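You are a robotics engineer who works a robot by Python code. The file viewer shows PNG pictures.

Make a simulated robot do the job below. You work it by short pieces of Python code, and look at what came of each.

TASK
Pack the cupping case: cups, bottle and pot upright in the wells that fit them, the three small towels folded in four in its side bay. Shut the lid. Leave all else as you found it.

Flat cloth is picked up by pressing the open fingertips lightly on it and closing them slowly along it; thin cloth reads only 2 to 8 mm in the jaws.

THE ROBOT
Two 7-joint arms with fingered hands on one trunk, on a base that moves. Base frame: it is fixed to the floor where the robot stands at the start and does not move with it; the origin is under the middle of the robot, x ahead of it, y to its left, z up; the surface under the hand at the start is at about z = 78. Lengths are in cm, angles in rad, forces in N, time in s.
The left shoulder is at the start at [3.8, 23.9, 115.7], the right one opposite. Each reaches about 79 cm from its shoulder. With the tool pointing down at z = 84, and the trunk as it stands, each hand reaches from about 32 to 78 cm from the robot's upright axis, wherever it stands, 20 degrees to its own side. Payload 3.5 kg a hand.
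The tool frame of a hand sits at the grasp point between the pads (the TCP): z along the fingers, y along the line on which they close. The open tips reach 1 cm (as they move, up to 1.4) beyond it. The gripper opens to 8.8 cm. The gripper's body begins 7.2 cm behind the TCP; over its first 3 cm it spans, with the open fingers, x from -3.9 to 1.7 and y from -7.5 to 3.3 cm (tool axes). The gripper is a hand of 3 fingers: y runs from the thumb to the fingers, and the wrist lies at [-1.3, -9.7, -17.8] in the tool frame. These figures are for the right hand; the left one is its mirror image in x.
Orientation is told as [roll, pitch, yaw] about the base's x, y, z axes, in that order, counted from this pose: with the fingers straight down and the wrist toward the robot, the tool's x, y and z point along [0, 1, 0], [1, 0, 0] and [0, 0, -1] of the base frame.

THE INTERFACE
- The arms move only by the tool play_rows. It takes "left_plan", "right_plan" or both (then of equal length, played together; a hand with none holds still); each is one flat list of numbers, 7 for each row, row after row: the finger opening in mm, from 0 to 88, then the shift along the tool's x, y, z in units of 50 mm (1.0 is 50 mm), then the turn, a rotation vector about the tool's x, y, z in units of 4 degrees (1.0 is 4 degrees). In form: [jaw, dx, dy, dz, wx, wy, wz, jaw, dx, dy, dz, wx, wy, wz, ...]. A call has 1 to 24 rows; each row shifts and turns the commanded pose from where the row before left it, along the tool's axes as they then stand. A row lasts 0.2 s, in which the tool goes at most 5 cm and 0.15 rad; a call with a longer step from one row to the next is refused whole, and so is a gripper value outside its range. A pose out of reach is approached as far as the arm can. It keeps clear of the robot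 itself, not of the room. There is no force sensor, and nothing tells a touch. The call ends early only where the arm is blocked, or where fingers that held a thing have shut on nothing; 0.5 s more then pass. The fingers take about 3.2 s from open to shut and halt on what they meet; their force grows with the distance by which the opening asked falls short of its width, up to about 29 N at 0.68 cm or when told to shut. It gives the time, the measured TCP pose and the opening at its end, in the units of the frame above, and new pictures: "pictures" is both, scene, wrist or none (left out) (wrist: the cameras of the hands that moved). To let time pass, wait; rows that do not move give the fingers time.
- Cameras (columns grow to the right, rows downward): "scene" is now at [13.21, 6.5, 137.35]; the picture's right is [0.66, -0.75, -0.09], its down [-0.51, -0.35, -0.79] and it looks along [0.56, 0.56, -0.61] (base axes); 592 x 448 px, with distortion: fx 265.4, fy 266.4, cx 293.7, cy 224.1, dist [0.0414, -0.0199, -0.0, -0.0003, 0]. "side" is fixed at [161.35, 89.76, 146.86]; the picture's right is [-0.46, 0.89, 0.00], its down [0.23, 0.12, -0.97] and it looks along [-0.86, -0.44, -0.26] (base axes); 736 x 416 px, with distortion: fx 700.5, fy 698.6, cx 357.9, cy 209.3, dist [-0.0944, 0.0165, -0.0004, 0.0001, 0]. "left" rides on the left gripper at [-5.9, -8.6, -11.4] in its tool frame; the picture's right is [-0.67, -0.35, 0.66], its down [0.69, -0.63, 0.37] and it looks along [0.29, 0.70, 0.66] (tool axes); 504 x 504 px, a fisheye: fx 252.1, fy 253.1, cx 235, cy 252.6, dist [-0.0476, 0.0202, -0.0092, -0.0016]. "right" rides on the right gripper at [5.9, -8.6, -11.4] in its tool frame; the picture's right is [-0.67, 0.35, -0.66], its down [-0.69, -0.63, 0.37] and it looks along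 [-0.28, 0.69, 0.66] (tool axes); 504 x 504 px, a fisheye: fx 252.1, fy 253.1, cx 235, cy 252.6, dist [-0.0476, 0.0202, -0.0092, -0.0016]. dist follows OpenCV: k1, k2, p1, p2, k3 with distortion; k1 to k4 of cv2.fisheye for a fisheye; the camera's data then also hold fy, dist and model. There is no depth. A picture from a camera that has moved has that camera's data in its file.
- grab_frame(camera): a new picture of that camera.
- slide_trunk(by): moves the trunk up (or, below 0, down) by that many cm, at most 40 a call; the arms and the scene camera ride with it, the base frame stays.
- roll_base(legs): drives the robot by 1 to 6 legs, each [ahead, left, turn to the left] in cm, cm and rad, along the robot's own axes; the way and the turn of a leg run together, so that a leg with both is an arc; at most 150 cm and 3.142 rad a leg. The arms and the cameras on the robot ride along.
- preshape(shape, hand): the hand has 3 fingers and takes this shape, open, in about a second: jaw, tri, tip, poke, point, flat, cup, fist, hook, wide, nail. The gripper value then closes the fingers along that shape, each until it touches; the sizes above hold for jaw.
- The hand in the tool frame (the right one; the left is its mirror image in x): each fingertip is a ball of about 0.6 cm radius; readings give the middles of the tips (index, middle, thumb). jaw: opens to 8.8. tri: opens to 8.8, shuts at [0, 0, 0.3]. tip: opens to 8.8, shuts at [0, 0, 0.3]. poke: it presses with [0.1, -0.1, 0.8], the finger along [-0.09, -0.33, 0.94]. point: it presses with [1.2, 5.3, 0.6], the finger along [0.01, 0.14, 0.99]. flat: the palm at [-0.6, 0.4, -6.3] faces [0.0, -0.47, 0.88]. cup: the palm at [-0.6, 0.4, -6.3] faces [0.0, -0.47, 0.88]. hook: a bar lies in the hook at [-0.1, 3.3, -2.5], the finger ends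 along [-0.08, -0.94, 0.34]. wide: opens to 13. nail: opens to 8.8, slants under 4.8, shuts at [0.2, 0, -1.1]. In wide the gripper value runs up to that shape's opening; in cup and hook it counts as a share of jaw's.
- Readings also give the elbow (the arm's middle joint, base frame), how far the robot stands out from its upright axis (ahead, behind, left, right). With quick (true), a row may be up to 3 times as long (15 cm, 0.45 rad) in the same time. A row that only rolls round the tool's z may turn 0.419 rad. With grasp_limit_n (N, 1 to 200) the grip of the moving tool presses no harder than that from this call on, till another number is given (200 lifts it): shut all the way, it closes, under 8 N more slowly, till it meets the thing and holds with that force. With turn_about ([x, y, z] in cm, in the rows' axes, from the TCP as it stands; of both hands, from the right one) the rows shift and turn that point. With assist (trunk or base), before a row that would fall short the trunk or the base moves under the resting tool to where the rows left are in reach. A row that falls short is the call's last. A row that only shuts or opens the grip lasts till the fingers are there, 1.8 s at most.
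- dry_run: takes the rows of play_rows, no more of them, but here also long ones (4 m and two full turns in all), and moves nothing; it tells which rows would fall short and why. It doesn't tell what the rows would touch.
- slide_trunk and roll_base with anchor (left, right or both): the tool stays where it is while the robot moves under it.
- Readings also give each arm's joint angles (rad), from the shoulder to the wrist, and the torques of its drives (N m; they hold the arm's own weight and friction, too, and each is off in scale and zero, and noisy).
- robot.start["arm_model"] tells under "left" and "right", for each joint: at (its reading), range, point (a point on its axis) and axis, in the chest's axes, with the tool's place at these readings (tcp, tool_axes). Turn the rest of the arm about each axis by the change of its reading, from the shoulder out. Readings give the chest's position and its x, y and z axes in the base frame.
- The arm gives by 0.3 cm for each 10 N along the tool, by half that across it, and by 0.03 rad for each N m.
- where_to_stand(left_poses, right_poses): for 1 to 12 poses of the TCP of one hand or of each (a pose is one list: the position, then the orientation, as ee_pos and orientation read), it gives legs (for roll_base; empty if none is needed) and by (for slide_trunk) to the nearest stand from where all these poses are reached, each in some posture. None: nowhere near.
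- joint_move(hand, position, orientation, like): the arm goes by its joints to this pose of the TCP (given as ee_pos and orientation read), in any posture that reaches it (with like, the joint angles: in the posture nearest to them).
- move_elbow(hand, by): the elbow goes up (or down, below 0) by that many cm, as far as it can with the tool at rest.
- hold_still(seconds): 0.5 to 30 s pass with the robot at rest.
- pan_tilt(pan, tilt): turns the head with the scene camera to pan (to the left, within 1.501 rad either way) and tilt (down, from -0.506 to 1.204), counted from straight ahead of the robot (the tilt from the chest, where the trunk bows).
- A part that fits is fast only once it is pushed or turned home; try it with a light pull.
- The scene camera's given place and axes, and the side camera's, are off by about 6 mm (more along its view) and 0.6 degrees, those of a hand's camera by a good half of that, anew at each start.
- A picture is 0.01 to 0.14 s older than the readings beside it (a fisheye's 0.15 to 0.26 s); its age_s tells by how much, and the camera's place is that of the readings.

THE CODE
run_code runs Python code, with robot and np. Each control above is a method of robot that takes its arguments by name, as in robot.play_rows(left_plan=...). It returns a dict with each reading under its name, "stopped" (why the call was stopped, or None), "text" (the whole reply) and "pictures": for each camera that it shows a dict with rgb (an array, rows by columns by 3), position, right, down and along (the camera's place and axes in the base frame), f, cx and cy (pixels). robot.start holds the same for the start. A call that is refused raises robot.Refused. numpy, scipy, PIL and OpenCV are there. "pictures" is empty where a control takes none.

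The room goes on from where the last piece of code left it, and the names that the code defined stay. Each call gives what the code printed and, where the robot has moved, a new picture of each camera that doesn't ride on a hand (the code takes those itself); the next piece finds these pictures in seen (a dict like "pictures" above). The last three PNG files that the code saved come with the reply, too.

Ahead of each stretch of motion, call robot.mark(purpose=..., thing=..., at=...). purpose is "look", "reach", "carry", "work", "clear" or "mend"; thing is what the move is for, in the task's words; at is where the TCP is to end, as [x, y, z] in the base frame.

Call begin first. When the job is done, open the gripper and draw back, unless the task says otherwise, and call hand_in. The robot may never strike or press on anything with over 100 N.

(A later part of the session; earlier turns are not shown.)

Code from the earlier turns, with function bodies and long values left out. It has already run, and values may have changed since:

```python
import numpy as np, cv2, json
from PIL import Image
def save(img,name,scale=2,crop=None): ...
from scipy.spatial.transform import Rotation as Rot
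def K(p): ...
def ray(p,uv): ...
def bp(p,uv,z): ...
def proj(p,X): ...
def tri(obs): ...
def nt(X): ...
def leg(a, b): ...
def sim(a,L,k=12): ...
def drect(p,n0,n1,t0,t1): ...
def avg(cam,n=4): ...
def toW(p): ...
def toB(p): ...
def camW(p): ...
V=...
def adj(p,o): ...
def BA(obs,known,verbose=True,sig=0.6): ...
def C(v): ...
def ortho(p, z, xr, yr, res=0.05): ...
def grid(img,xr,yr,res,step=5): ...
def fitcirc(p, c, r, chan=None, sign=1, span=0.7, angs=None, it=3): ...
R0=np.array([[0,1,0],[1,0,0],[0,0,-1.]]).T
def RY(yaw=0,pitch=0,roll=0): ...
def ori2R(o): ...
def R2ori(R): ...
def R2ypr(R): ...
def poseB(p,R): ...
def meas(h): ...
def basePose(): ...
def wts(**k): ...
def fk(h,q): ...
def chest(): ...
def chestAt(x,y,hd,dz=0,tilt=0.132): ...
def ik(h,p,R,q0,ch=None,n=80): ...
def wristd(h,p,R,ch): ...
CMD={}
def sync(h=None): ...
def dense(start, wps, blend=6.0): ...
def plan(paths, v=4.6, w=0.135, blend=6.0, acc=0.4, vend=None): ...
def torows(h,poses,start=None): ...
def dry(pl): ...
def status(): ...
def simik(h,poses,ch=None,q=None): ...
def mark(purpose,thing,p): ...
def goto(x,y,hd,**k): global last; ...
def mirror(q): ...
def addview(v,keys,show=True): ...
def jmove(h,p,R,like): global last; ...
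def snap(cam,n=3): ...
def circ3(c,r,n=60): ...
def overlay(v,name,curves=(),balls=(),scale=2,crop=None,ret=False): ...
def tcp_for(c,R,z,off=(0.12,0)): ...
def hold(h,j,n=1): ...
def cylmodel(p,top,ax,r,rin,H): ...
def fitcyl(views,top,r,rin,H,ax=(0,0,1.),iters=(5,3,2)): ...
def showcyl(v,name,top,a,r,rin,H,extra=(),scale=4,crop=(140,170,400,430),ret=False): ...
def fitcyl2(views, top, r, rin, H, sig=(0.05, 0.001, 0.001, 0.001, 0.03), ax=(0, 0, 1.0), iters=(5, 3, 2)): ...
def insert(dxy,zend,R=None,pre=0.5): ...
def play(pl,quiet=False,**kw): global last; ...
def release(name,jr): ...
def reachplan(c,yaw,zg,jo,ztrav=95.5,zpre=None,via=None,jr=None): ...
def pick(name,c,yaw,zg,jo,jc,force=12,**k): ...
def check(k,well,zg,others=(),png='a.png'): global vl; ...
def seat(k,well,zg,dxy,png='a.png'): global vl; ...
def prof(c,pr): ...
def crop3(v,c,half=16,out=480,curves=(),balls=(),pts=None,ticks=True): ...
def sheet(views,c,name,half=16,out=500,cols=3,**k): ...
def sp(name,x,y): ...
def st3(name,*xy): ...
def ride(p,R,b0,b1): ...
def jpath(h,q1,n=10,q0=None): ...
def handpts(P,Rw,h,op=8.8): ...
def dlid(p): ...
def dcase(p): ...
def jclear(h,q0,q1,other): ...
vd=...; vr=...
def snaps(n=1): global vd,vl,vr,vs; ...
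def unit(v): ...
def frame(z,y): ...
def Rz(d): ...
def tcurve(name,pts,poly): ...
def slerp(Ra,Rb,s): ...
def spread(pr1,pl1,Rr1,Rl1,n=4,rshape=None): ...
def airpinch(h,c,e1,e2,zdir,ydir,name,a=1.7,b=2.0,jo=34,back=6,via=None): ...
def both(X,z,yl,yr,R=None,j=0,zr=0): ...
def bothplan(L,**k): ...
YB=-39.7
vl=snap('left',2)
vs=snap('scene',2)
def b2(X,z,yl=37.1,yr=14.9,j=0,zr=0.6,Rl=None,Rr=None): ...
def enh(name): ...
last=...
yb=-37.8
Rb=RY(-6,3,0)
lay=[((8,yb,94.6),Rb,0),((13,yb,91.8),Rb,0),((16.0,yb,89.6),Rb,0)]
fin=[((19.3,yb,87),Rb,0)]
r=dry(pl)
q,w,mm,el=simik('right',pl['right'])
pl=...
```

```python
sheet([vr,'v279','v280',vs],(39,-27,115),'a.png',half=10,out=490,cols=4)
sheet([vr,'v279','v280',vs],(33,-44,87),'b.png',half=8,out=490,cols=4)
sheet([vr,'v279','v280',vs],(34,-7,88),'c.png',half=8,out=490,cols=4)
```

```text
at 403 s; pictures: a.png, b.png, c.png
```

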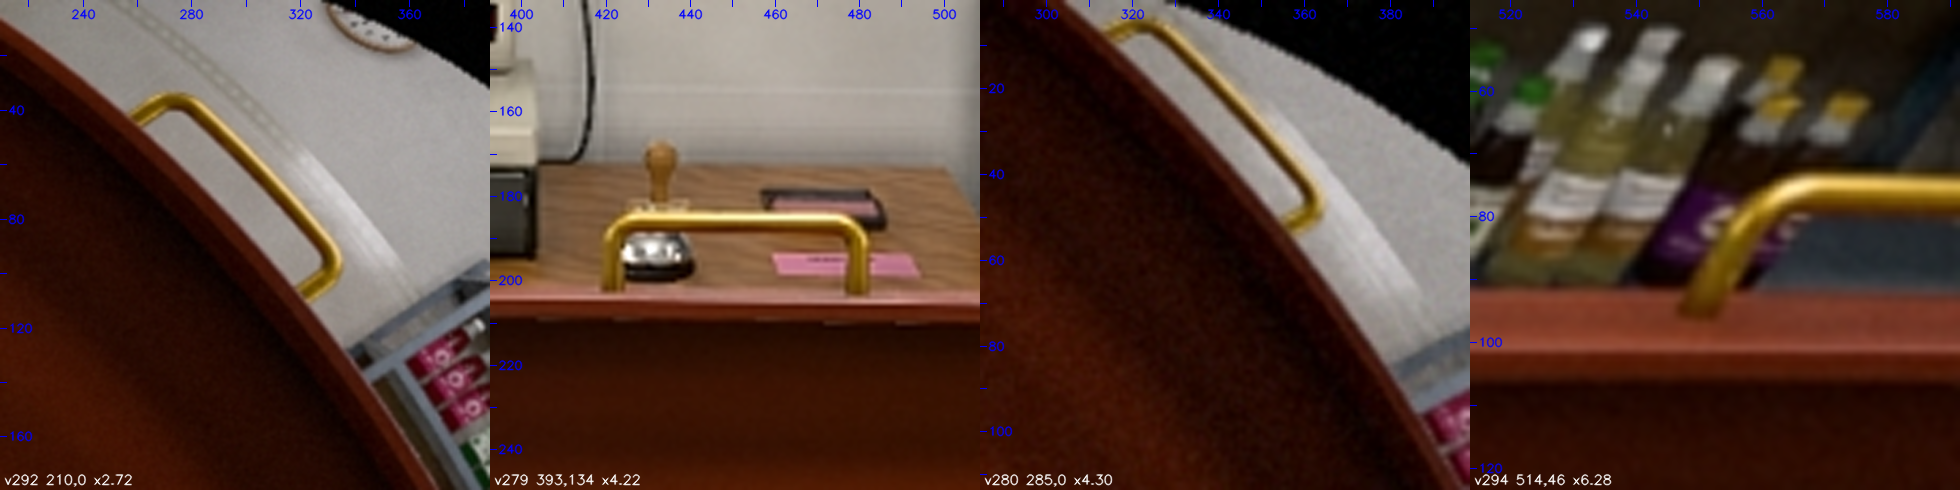

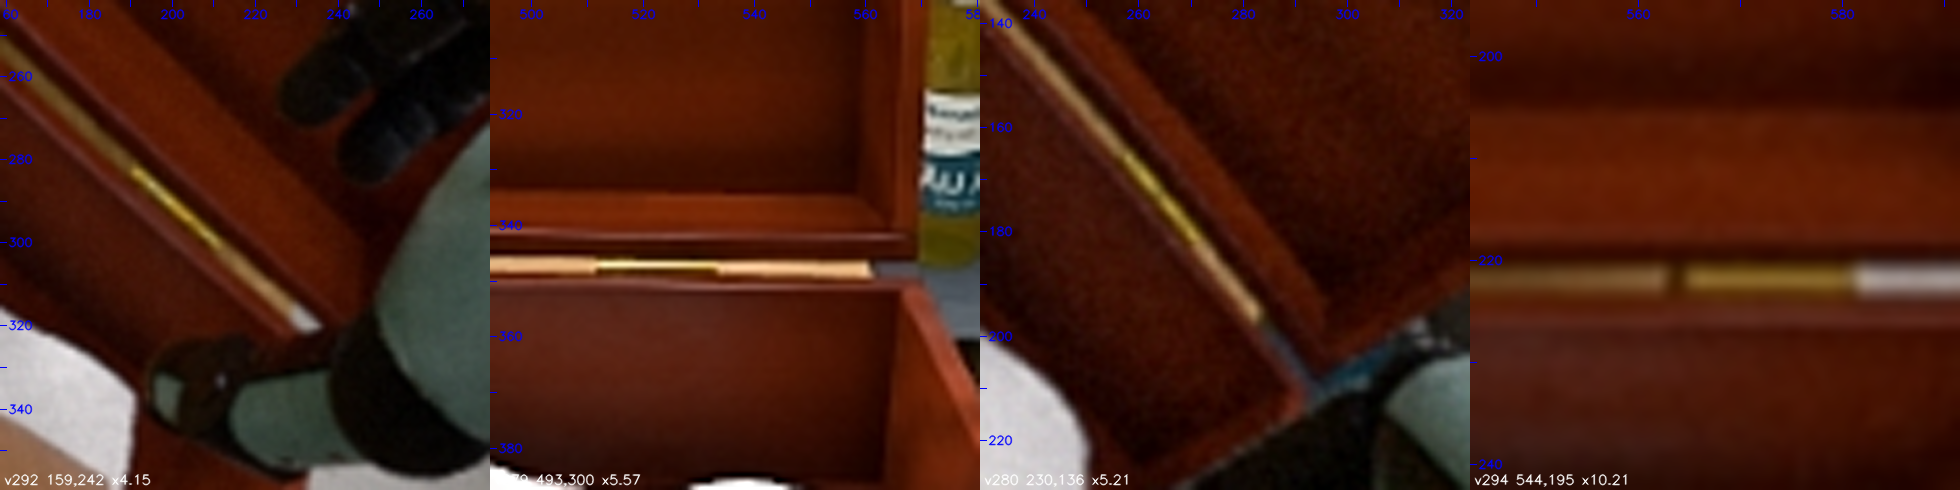

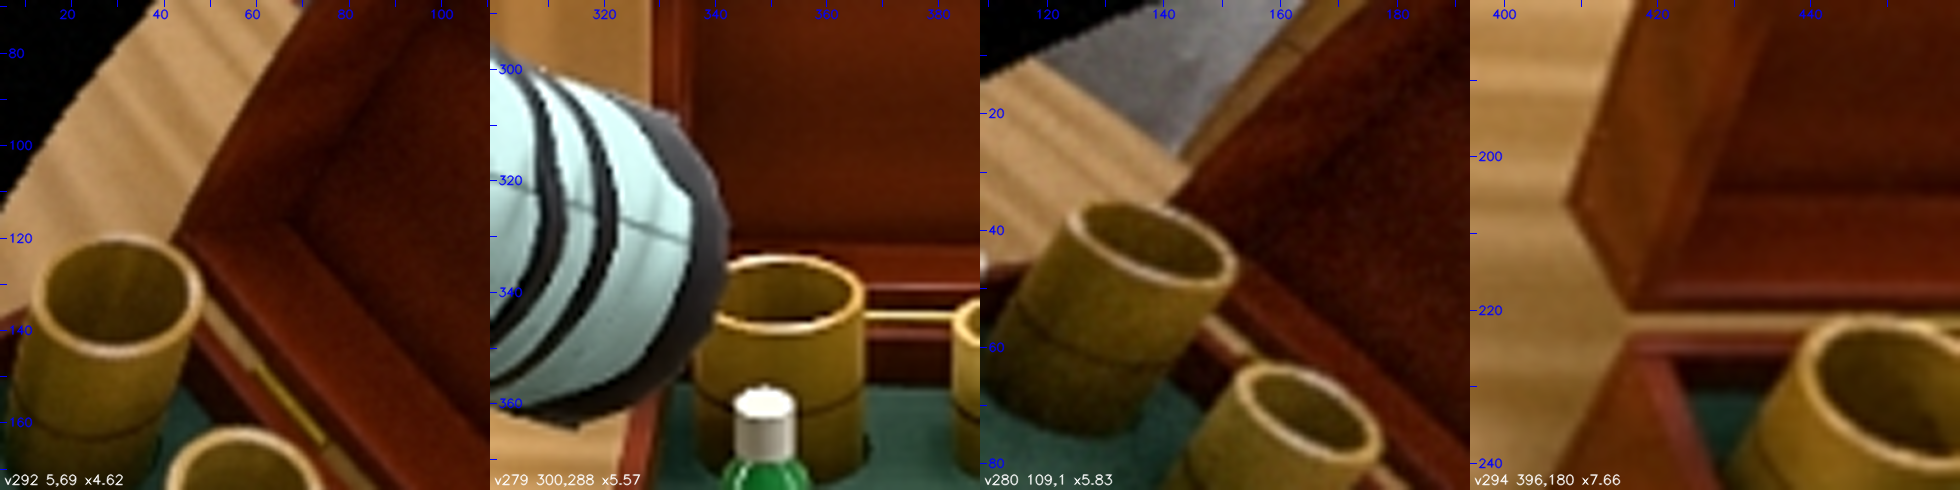

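```python
HL=st3('a.png',(176,101),(619,226),(1147,26),(1768,197))
HR=st3('a.png',(333,268),(852,226),(1314,208))
print('leg foot');st3('a.png',(1700,310),(613,296))
P1=st3('b.png',(134,171),(597,266),(1124,156),(1680,281))
P2=st3('b.png',(219,248),(718,268),(1197,242),(1853,281))
P3=st3('c.png',(257,368),(1252,355)); 
print('lid bottom-left front'); st3('c.png',(175,238),(1630,310))
print('lid right bottom'); st3('b.png',(917,258),(1320,370))
```

```text
[ 41.08 -21.79 115.52] [0.04, 0.1, 0.09, 0.08]
[ 41.89 -32.3  115.49] [0.09, 0.04, 0.05]
leg foot
[ 40.32 -21.5  112.58] [0.14, 0.14]
[ 32.52 -39.04  86.46] [0.07, 0.01, 0.03, 0.05]
[ 32.54 -43.12  86.47] [0.07, 0.04, 0.08, 0.04]
[ 32.45 -11.05  86.44] [0.09, 0.09]
lid bottom-left front
[32.66 -4.15 86.86] [0.17, 0.17]
lid right bottom
[ 35.22 -50.61  85.74] [0.09, 0.09]
at 403 s; pictures: none, as the robot has not moved
```

```python
HG=np.array([32.5,0,86.46]); bar=np.array([41.4,-27.05,115.8])
def barat(dth):  # lid turned toward shut by dth degrees
    return HG+Rot.from_euler('y',-dth,degrees=True).apply(bar-HG)
print(barat(102))
def lidpath(p0,p1,yaw0=0,yaw1=0,roll0=0,roll1=0,tot=102,n=12,j=0,deep=0.0):
    out=[]
    for s in np.linspace(0,1,n+1):
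        R=RY(yaw0+(yaw1-yaw0)*s,0,0)@R0.T@Rot.from_euler('y',p0+(p1-p0)*s,degrees=True).as_matrix()@Rot.from_euler('x',roll0+(roll1-roll0)*s,degrees=True).as_matrix()@R0
        out.append((barat(tot*s)+(deep-0.3)*R[:,2],R,j))
    return out
for p0,p1 in [(-25,-100),(-25,-80),(-30,-60),(-35,-45),(-20,-70)]:
    L=lidpath(p0,p1); R=L[0][1]
    app=[((27,-30,116),RY(0,-22),36),(L[0][0]-5*R[:,2],R,30)]
    pl=plan({'right':app+L},blend=1)
    print('---',p0,p1); r=dry(pl)
    q0=np.array(last['right_joint angles'])
    for i,(p_,R_,j) in enumerate(pl['right']):
        q0,e,el=ik('right',p_,R_,q0)
        if i%5==4 or i==len(pl['right'])-1: print(np.round(p_,1),q0,round(e,2),el)
```

```text
[  1.95 -27.05  89.07]
--- -25 -100
dry: 26 rows every row is in reach
right fingertips at the last pose, as now bent (base frame): [[74.2, 61.7, 91.6], [73.6, 63.0, 91.7], [73.3, 61.8, 86.3]]
[ 28.5 -29.6 116.6] [ 1.46  1.93 -1.27  1.51  2.14 -0.72  0.1 ] 0.01 [-15.45 -26.65 126.  ]
[ 40.1 -27.  118.6] [ 1.56  1.52 -1.2   1.08  2.01 -0.83  0.12] 0.02 [ -3.78 -23.74 123.98]
[ 32.2 -27.  117.3] [ 1.34  1.92 -1.24  1.62  1.8  -0.28  0.23] 0.04 [-15.   -26.74 125.58]
[ 11.5 -27.  109.1] [ 1.06  2.3  -1.91  2.15  1.22  1.44 -0.37] 0.01 [-25.58 -24.32 129.34]
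[  1.9 -27.   90.4] [-0.15  1.33 -0.99  1.45  0.1   2.84 -1.34] 0.02 [-22.46 -27.2  105.85]
[  1.7 -27.   89. ] [-0.16  1.25 -0.94  1.36  0.06  2.84 -1.31] 0.01 [-23.   -26.34 103.66]
--- -25 -80
dry: 26 rows every row is in reach
right fingertips at the last pose, as now bent (base frame): [[73.4, 61.3, 91.5], [72.8, 62.7, 91.6], [74.2, 62.2, 86.3]]
[ 28.5 -29.6 116.6] [ 1.46  1.94 -1.28  1.51  2.14 -0.72  0.09] 0.01 [-15.49 -26.65 126.01]
[ 40.1 -27.  118.6] [ 1.56  1.52 -1.2   1.08  2.01 -0.83  0.12] 0.01 [ -3.78 -23.74 123.98]
[ 32.2 -27.1 117.3] [ 1.37  1.9  -1.23  1.59  1.86 -0.39  0.22] 0.02 [-14.49 -26.7  125.53]
[ 11.5 -27.  109.1] [ 1.29  2.46 -1.94  2.19  1.29  0.9  -0.1 ] 0.03 [-30.39 -22.75 128.68]
[  1.9 -27.   90.5] [ 0.31  1.6  -1.77  1.71  0.35  2.82 -1.38] 0.03 [-16.67 -28.56 113.25]
[  1.7 -27.   89.1] [ 0.22  1.55 -1.66  1.65  0.33  2.83 -1.38] 0.01 [-17.38 -28.44 111.4 ]
--- -30 -60
dry: 26 rows every row is in reach
right fingertips at the last pose, as now bent (base frame): [[72.7, 61.0, 91.3], [72.0, 62.3, 91.4], [75.0, 62.5, 86.7]]
[ 28.4 -29.7 116.5] [ 1.46  1.94 -1.28  1.52  2.14 -0.7   0.08] 0.01 [-15.75 -26.66 126.05]
[ 39.9 -27.  118.4] [ 1.52  1.58 -1.22  1.18  1.97 -0.66  0.11] 0.02 [ -5.43 -24.61 123.84]
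[ 32.  -27.  117.3] [ 1.39  1.91 -1.26  1.6   1.85 -0.36  0.22] 0.02 [-14.81 -26.71 125.62]
[ 11.5 -27.  109.1] [ 1.47  2.54 -1.91  2.19  1.25  0.47  0.18] 0.02 [-33.08 -22.04 126.9 ]
[  1.9 -27.   90.6] [ 0.99  1.77 -2.53  1.9   0.82  2.27 -0.91] 0.02 [-14.93 -28.04 119.89]
[  1.7 -27.   89.2] [ 0.92  1.7  -2.49  1.86  0.78  2.39 -1.  ] 0.02 [-13.77 -28.09 118.07]
--- -35 -45
dry: 26 rows every row is in reach
right fingertips at the last pose, as now bent (base frame): [[72.1, 60.7, 90.8], [71.5, 62.1, 90.9], [75.4, 62.7, 87.2]]
[ 28.3 -29.7 116.5] [ 1.46  1.95 -1.29  1.53  2.14 -0.68  0.08] 0.01 [-15.97 -26.66 126.08]
[ 39.7 -27.  118.2] [ 1.48  1.63 -1.25  1.26  1.93 -0.48  0.1 ] 0.02 [ -6.81 -25.23 123.75]
[ 31.9 -27.  117.3] [ 1.4   1.93 -1.29  1.62  1.81 -0.3   0.23] 0.02 [-15.21 -26.72 125.7 ]
[ 11.4 -27.  109.1] [ 1.28  2.53 -1.73  2.19  1.24  0.4   0.33] 0.02 [-31.85 -21.34 129.82]
[  2.  -27.   90.6] [ 1.2   2.07 -2.54  2.02  1.07  1.51 -0.49] 0.02 [-21.6  -26.9  124.85]
[  1.7 -27.   89.3] [ 1.14  1.98 -2.54  1.99  1.07  1.64 -0.56] 0.02 [-19.3  -27.42 123.69]
--- -20 -70
dry: 26 rows every row is in reach
right fingertips at the last pose, as now bent (base frame): [[73.0, 61.1, 91.4], [72.4, 62.5, 91.5], [74.5, 62.4, 86.5]]
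[ 28.5 -29.6 116.6] [ 1.46  1.93 -1.27  1.5   2.14 -0.74  0.1 ] 0.01 [-15.25 -26.64 125.97]
[ 40.3 -27.  118.7] [ 1.61  1.45 -1.19  0.95  2.05 -1.    0.13] 0.01 [ -1.87 -22.54 124.24]
[ 32.4 -27.1 117.3] [ 1.41  1.85 -1.2   1.52  1.94 -0.6   0.22] 0.02 [-13.04 -26.56 125.31]
[ 11.6 -27.1 109.2] [ 1.5   2.54 -1.94  2.19  1.25  0.49  0.15] 0.04 [-33.21 -22.2  126.32]
[  1.9 -27.   90.5] [ 0.79  1.65 -2.36  1.81  0.53  2.71 -1.26] 0.04 [-13.62 -28.18 116.37]
[  1.7 -27.   89.2] [ 0.68  1.6  -2.25  1.76  0.46  2.8  -1.34] 0.03 [-13.68 -28.2  114.53]
at 403 s; pictures: scene, side
```

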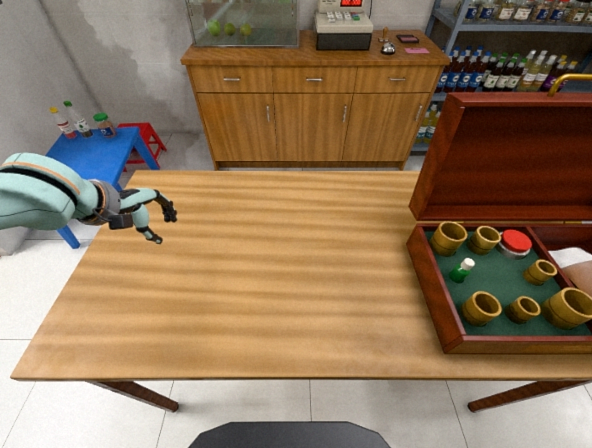

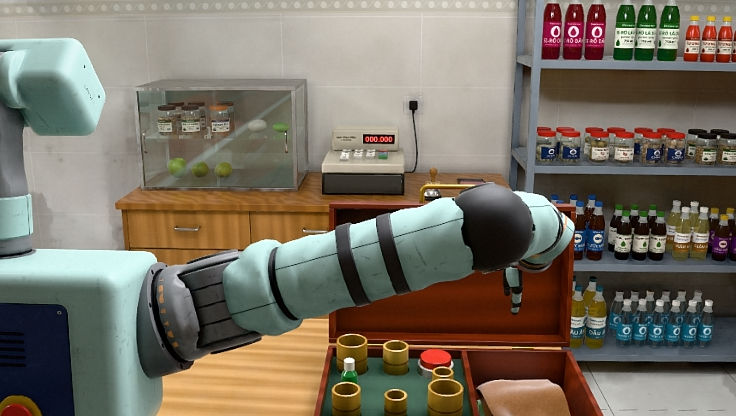

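```python
R=RY(0,-22); ppre=bar-4.2*R[:,2]
pl=plan({'right':[((27,-31,116),RY(0,-19),38),((34.5,-27.8,120.3),R,34),(ppre,R,32)]},v=[4.5,3.5,2.5],blend=5)
if 'every row' in dry(pl)['text']:
    mark('reach','lid',bar); play(pl); status()
    robot.grab_frame(camera='right'); snaps(3)
    tips=[meas('right')[0]+meas('right')[1]@np.array(t) for t in last['right_fingertips']]
    sheet([vr,'v292','v279',vs],(41,-27,115),'a.png',half=8,out=490,cols=4,balls=[(bar,.42),(HL,.42),(HR,.42)])
    save(V[vr]['rgb'],'b.png',2)
```

```text
dry: 10 rows every row is in reach
right fingertips at the last pose, as now bent (base frame): [[36.9, 45.2, 120.4], [36.2, 46.6, 120.4], [41.2, 47.7, 118.5]]
right [ 39.89 -27.13 119.76] [ -0.   -22.12   0.11] open 3.16 err [ 0.06 -0.08  0.07] 0.16 q [ 1.65  1.51 -1.26  1.01  2.08 -0.94  0.12] t 405.7
left [21.95 49.83 95.98] [ -7.8   -0.11 -10.2 ] open 3.86 err [-0.05 -0.17 -0.02] 0.31 q [ 1.33  1.54 -1.32  2.21  1.32 -0.93  1.4 ] elbow [ -5.66  76.55 120.7 ]
right [ 39.89 -27.13 119.76] [ -0.   -22.12   0.11] open 3.16 err [ 0.06 -0.08  0.07] 0.16 q [ 1.65  1.51 -1.26  1.01  2.08 -0.94  0.12] elbow [ -3.33 -22.89 125.1 ]
t 405.7 stopped None
at 406 s; pictures: scene, side, a.png, b.png
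```

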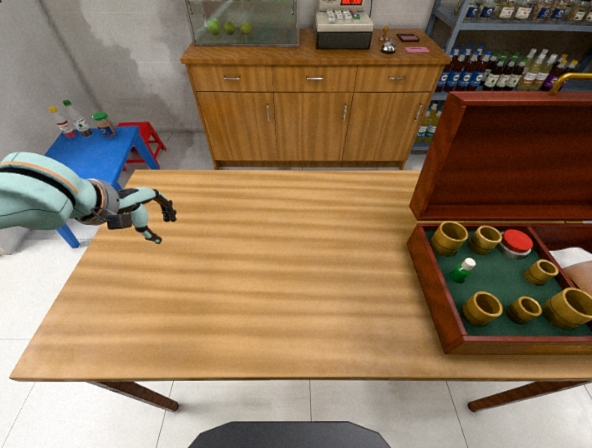

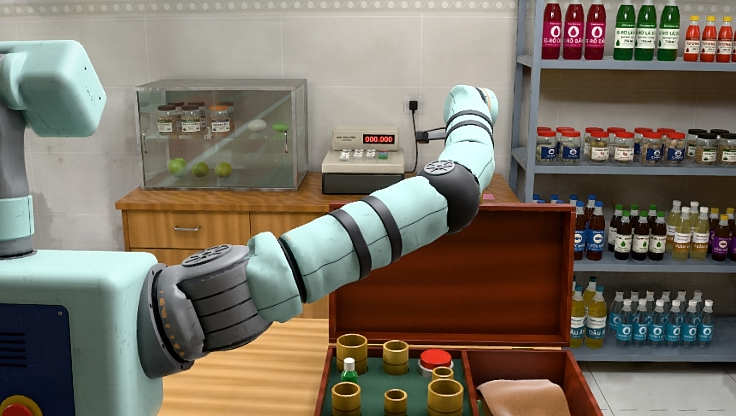

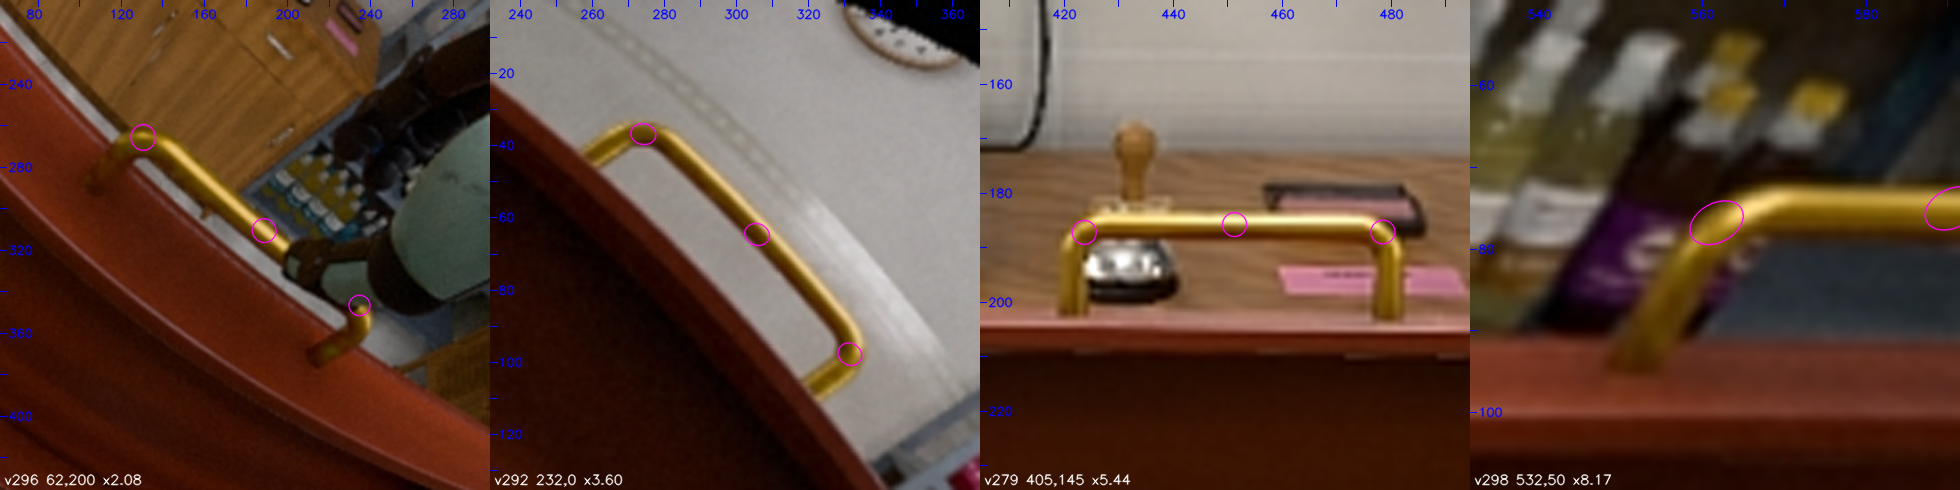

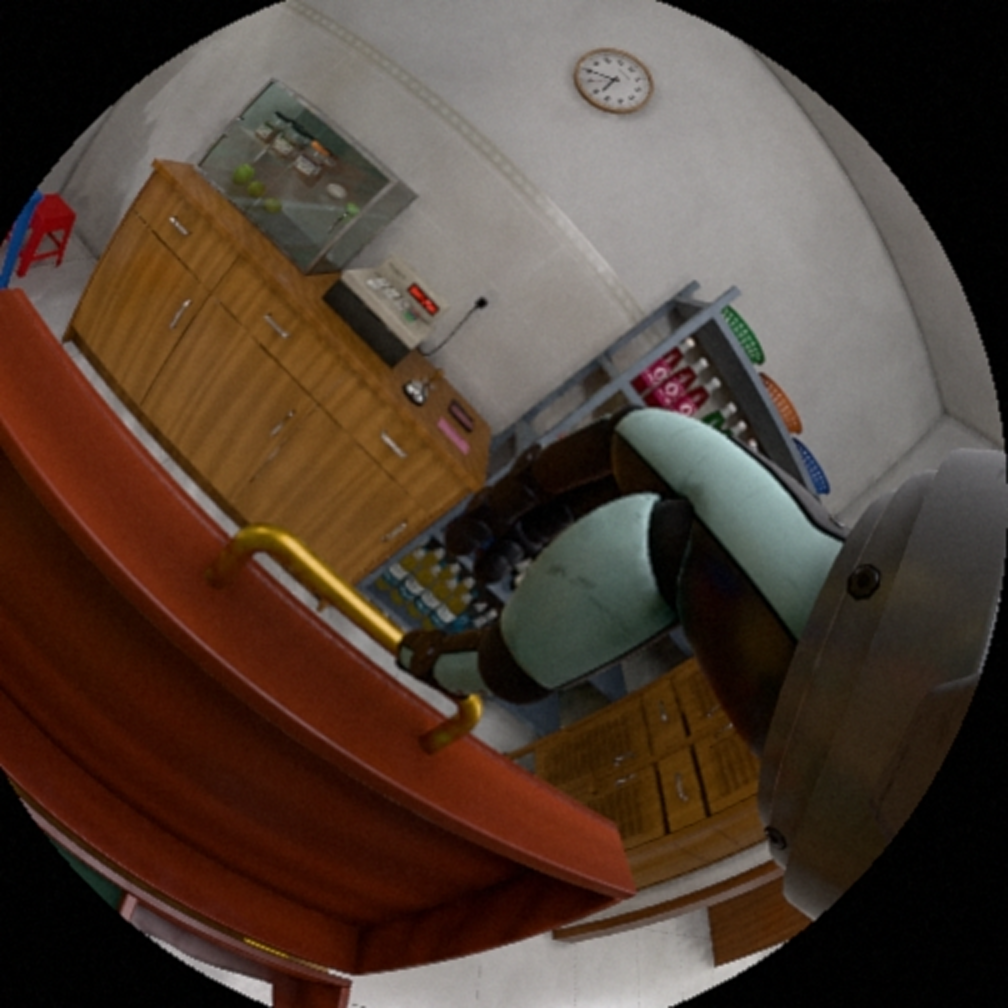

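```python
L=lidpath(-22,-62,deep=0.25,tot=102,n=34)
pg,R,_=L[0]
pl=plan({'right':[(pg,R,26)]},v=2.0); pl['right']+=[(pg,R,0)]
play(pl,grasp_limit_n=20); print(last['right_fingertips'])
robot.grab_frame(camera='right'); snaps(2)
sheet([vr,vs],(41,-27,115),'a.png',half=6,out=700,cols=2)
im=np.array(Image.open('a.png')).astype(float); Image.fromarray(np.clip(im*1.5,0,255).astype(np.uint8)).save('a.png')
Lp=lidpath(-22,-61.2,deep=0.25,tot=100,n=20)[1:]
pl=plan({'right':Lp},v=[1.6,2.2]+[2.8]*12+[2.4,2.0,1.7,1.3,1.0,0.7],blend=1.2,acc=0.25); r=dry(pl)
```

```text
right [ 41.41 -27.13 115.62] [ -0.12 -22.17   0.11] open 0.08 err [ 0.03 -0.08 -0.23] 0.22 q [ 1.56  1.47 -1.25  1.    2.06 -0.83  0.07] t 408.5
[[0.52, 0.16, 0.34], [-0.77, 0.21, 0.15], [0.0, -1.21, 0.18]]
dry: 28 rows every row is in reach
right fingertips at the last pose, as now bent (base frame): [[73.4, 61.3, 90.1], [73.0, 62.5, 90.2], [73.9, 62.1, 89.0]]
at 408 s; pictures: scene, side, a.png
```

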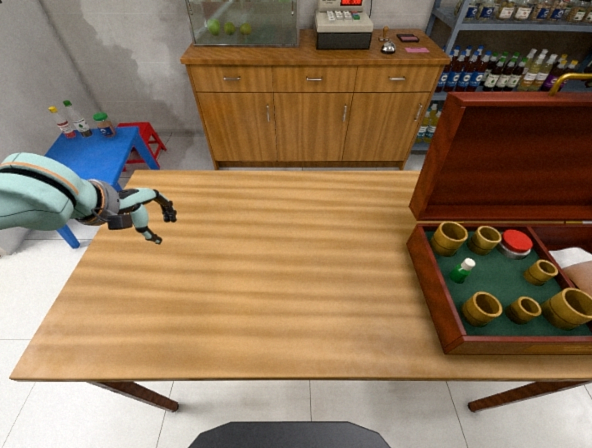

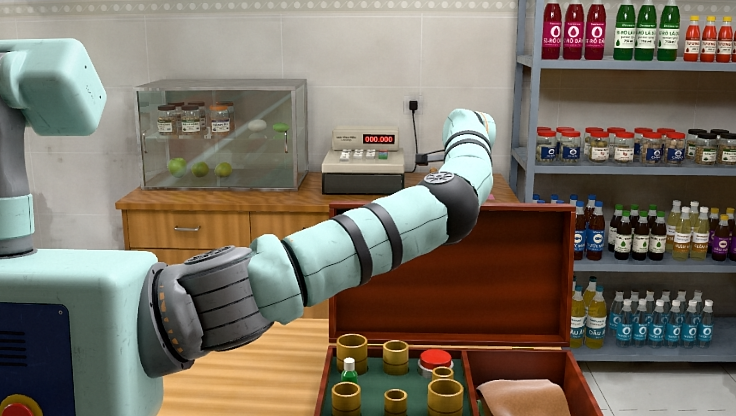

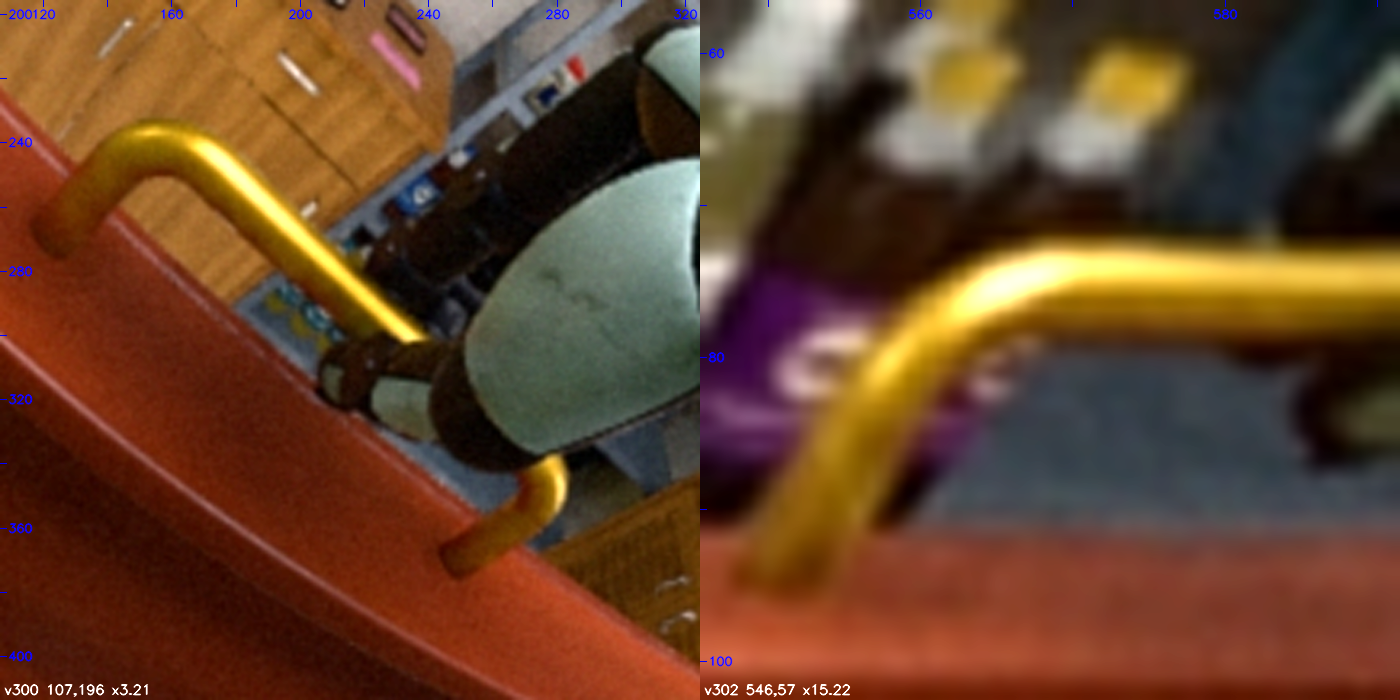

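```python
pm,Rm_=meas('right')
# bar centre: on the hinge circle, and on the bar's image line
rad=np.linalg.norm((bar-HG)[[0,2]])
for q in [(250,185),(300,235),(350,287)]:
    p_,uv=sp('a.png',*q); d=ray(p_,uv)[0]; ts=np.linspace(8,22,1401); X=p_['position']+ts[:,None]*d
    e=np.abs(np.linalg.norm((X-HG)[:,[0,2]],axis=1)-rad); X=X[e.argmin()]; print(X,Rm_.T@(X-pm))
print(tcurve('a.png',[(250,185),(300,235)],[(1060,283),(1399,287)]))
```

```text
[ 41.58 -23.49 115.74] [ 3.64  0.19 -0.05]
[ 41.48 -24.75 115.78] [ 2.38  0.12 -0.12]
[ 41.23 -26.01 115.85] [ 1.12 -0.09 -0.29]
(250, 185) [ 41.73 -23.53 115.6 ] [0.05, 0.05] [1060.  283.]
(300, 235) [ 42.12 -24.93 115.4 ] [0.0, 0.0] [1142.  284.]
[[ 41.73 -23.53 115.6 ]
 [ 42.12 -24.93 115.4 ]]
at 408 s; pictures: none, as the robot has not moved
```

```python
bar=np.array([40.8,-27.05,115.95]); off=np.array([0,-0.44,-0.55])
def lidpose(d):
    R=RY(0,-22-40*d/101.); return (barat(d)-R@off,R,0)
print(lidpose(0)[0],barat(98),barat(101))
ds=np.linspace(0,98,21)[1:]
pl=plan({'right':[lidpose(d) for d in ds]},v=[1.5,2.2]+[2.7]*12+[2.4,2.0,1.7,1.3,1.0,0.7],blend=1.2,acc=0.25)
if 'every row' in dry(pl)['text']:
    mark('work','lid',lidpose(101)[0]); play(pl); status(); print(last['right_fingertips'])
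    robot.grab_frame(camera='right'); snaps(2)
    save(V[vr]['rgb'],'a.png',2)
    sheet([vr,vs,vl],(5,-20,87),'b.png',half=12,out=660)
```

```text
[ 41.41 -27.05 115.6 ] [  2.14 -27.05  90.58] [  1.97 -27.05  88.98]
dry: 28 rows every row is in reach
right fingertips at the last pose, as now bent (base frame): [[72.7, 61.0, 90.6], [72.2, 62.2, 90.7], [73.1, 61.7, 89.5]]
right [  3.16 -27.22  90.67] [ -0.52 -61.02   0.11] open 0.0 err [ 0.32 -0.17 -0.02] 0.47 q [-0.32  0.11  1.04  1.91  2.36 -1.13 -1.12] t 415.8
left [22.03 49.75 95.86] [ -7.8    0.   -10.08] open 3.86 err [ 0.03 -0.25 -0.14] 0.22 q [ 1.33  1.54 -1.32  2.21  1.32 -0.93  1.39] elbow [ -5.66  76.55 120.7 ]
right [  3.16 -27.22  90.67] [ -0.52 -61.02   0.11] open 0.0 err [ 0.32 -0.17 -0.02] 0.47 q [-0.32  0.11  1.04  1.91  2.36 -1.13 -1.12] elbow [-32.19  -3.78  87.91]
t 415.8 stopped None
[[0.49, -0.01, 0.26], [-0.86, -0.11, 0.08], [-0.02, -0.81, 0.17]]
at 416 s; pictures: scene, side, a.png, b.png
```

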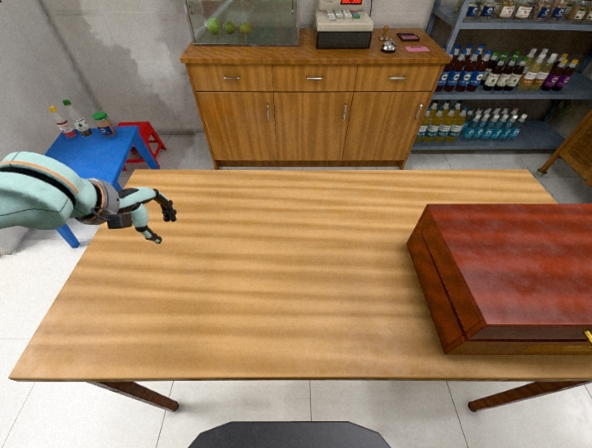

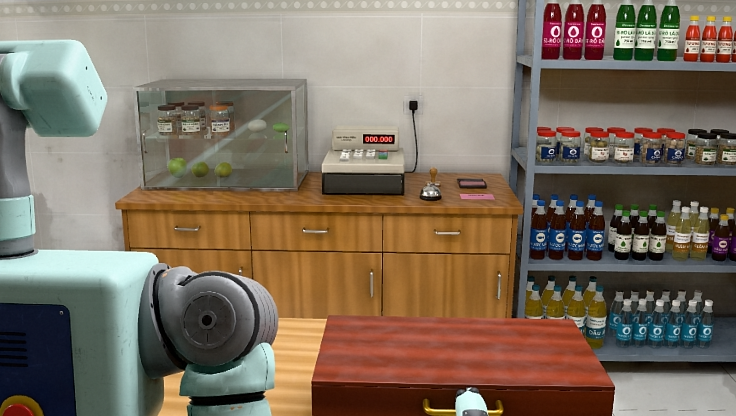

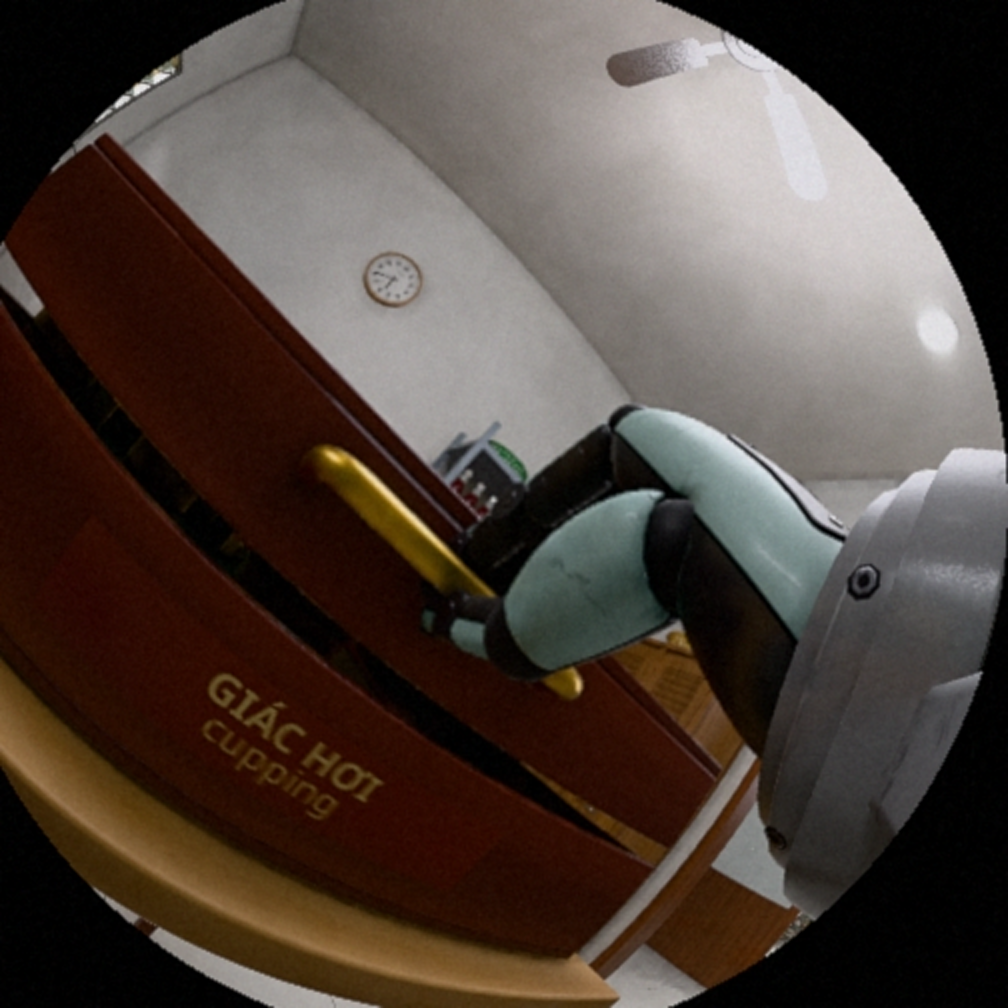

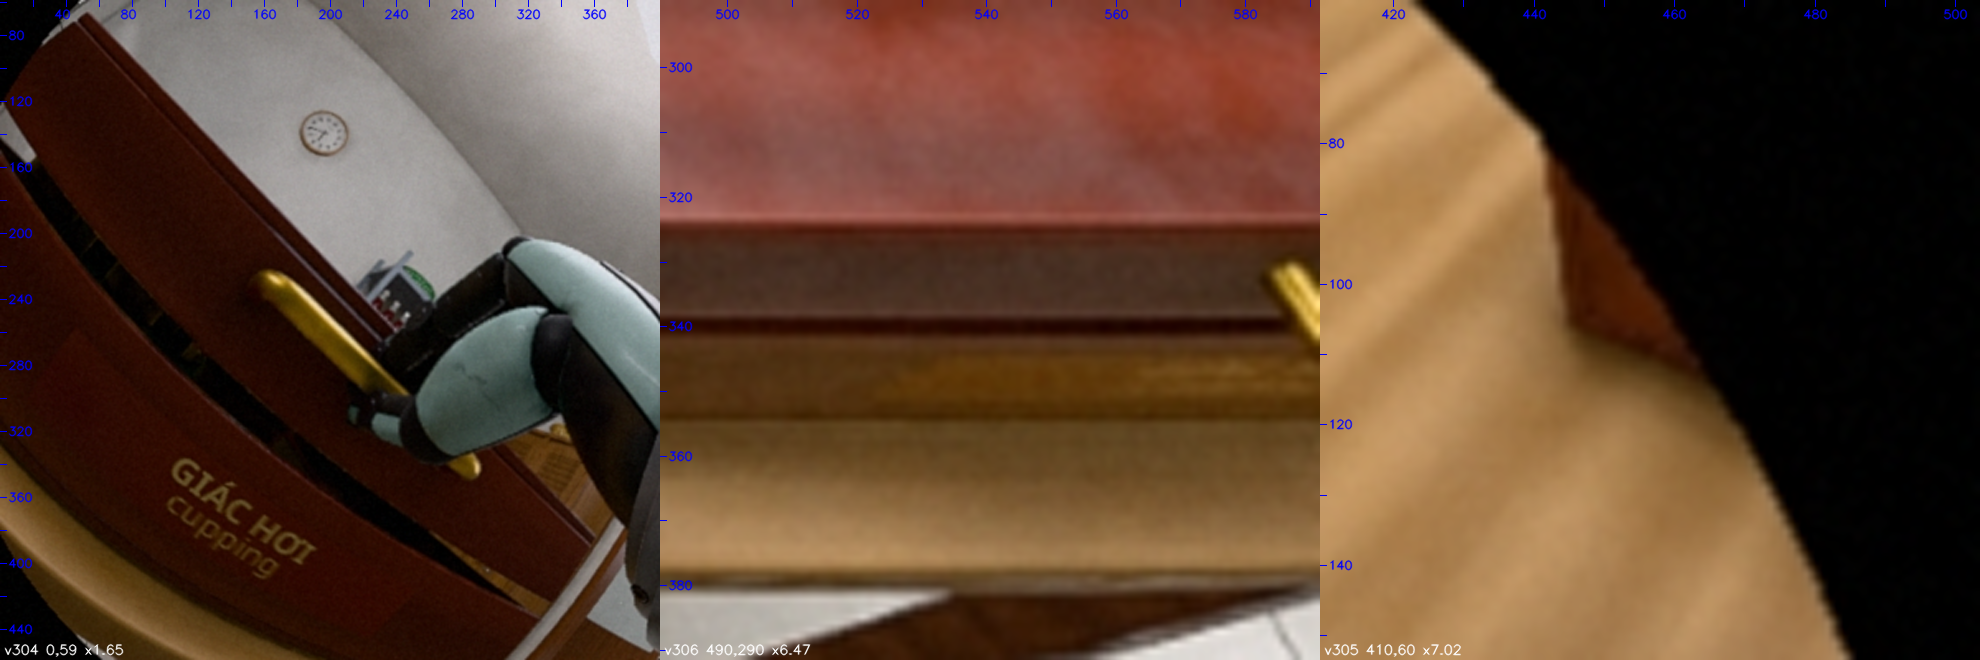

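```python
sheet([vr],(5.2,-23,86.8),'a.png',half=4,out=800,cols=1)
im=np.array(Image.open('a.png')).astype(float); Image.fromarray(np.clip(im*3,0,255).astype(np.uint8)).save('a.png')
# sample the picture along vertical lines on the front plane
p_=C(vr); g=p_['rgb'].astype(np.float32)[...,0]
for Y in (-12,-18,-24,-30,-36):
    zs=np.arange(84.5,89.5,0.05); uv=proj(p_,np.c_[np.full(len(zs),5.2),np.full(len(zs),Y),zs]).astype(np.float32)
    v=cv2.remap(g,uv[None,:,0],uv[None,:,1],cv2.INTER_LINEAR)[0]; dark=zs[v<0.5*np.median(v[:15])]
    print(Y,dark.min() if len(dark) else None,dark.max() if len(dark) else None)
```

```text
-12 86.54999999999988 87.64999999999982
-18 86.49999999999989 87.59999999999982
-24 86.49999999999989 87.59999999999982
-30 86.44999999999989 87.59999999999982
-36 86.49999999999989 87.44999999999983
at 416 s; pictures: a.png
```

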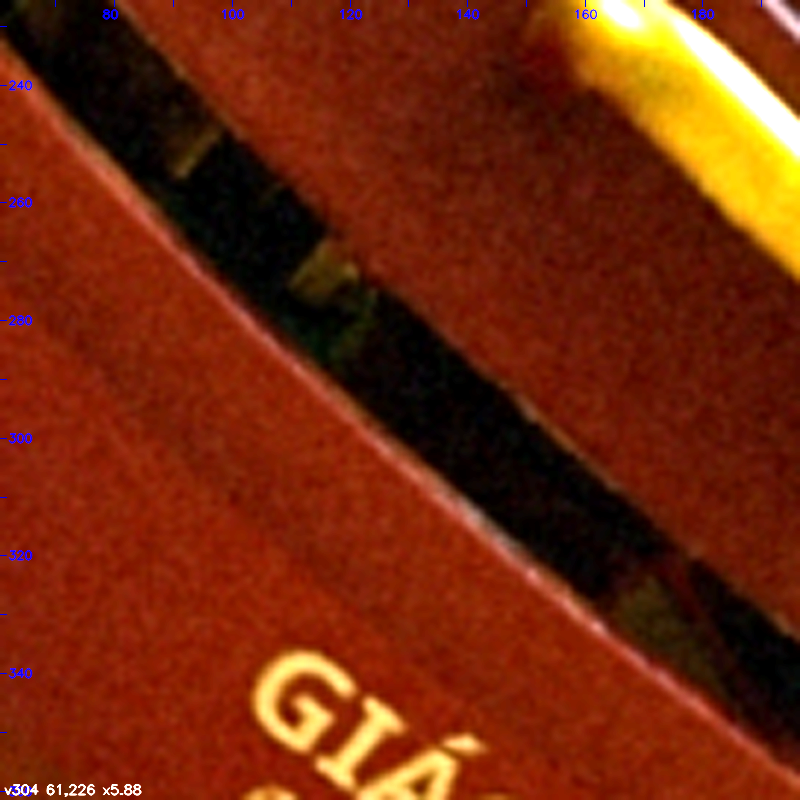

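```python
p,R=CMD['right']
rows=[(p+np.array([0.25*s,0,-1.65*s]),R,0) for s in (.15,.35,.55,.72,.86,.95,1)]
play({'right':rows}); status(); print(last['right_fingertips'])
robot.grab_frame(camera='right'); snaps(3)
save(np.clip(V[vr]['rgb'].astype(float)*2,0,255).astype(np.uint8),'a.png',2)
p_=C(vr); g=p_['rgb'].astype(np.float32)[...,0]
for Y in (-12,-18,-24,-36):
    zs=np.arange(85.5,87.5,0.1); uv=proj(p_,np.c_[np.full(len(zs),5.2),np.full(len(zs),Y),zs]).astype(np.float32)
    print(Y,cv2.remap(g,uv[None,:,0],uv[None,:,1],cv2.INTER_LINEAR)[0].round())
```

```text
right [  3.12 -27.2   89.42] [ -0.58 -61.02   0.11] open 0.0 err [ 0.03 -0.15  0.38] 0.52 q [-0.3   0.1   1.04  1.86  2.37 -1.15 -1.16] t 417.3
left [21.96 49.86 95.87] [ -7.8   0.  -10.2] open 3.86 err [-0.04 -0.14 -0.13] 0.29 q [ 1.33  1.54 -1.33  2.2   1.32 -0.93  1.39] elbow [ -5.58  76.5  120.6 ]
right [  3.12 -27.2   89.42] [ -0.58 -61.02   0.11] open 0.0 err [ 0.03 -0.15  0.38] 0.52 q [-0.3   0.1   1.04  1.86  2.37 -1.15 -1.16] elbow [-31.75  -3.53  87.7 ]
t 417.3 stopped None
[[0.49, -0.01, 0.26], [-0.86, -0.11, 0.08], [-0.03, -0.74, 0.07]]
-12 [42. 42. 42. 44. 45. 46. 47. 47. 49. 51. 46. 27. 38. 43. 48. 49. 51. 50. 51. 50.]
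-18 [43. 46. 47. 49. 46. 49. 48. 46. 46. 50. 45. 26. 33. 43. 47. 48. 46. 45. 44. 44.]
-24 [44. 46. 45. 44. 43. 45. 43. 42. 45. 48. 45. 26. 33. 37. 42. 43. 43. 40. 41. 40.]
-36 [47. 47. 47. 50. 50. 50. 50. 48. 50. 53. 47. 37. 40. 40. 41. 40. 42. 42. 43. 43.]
at 417 s; pictures: scene, side, a.png
```

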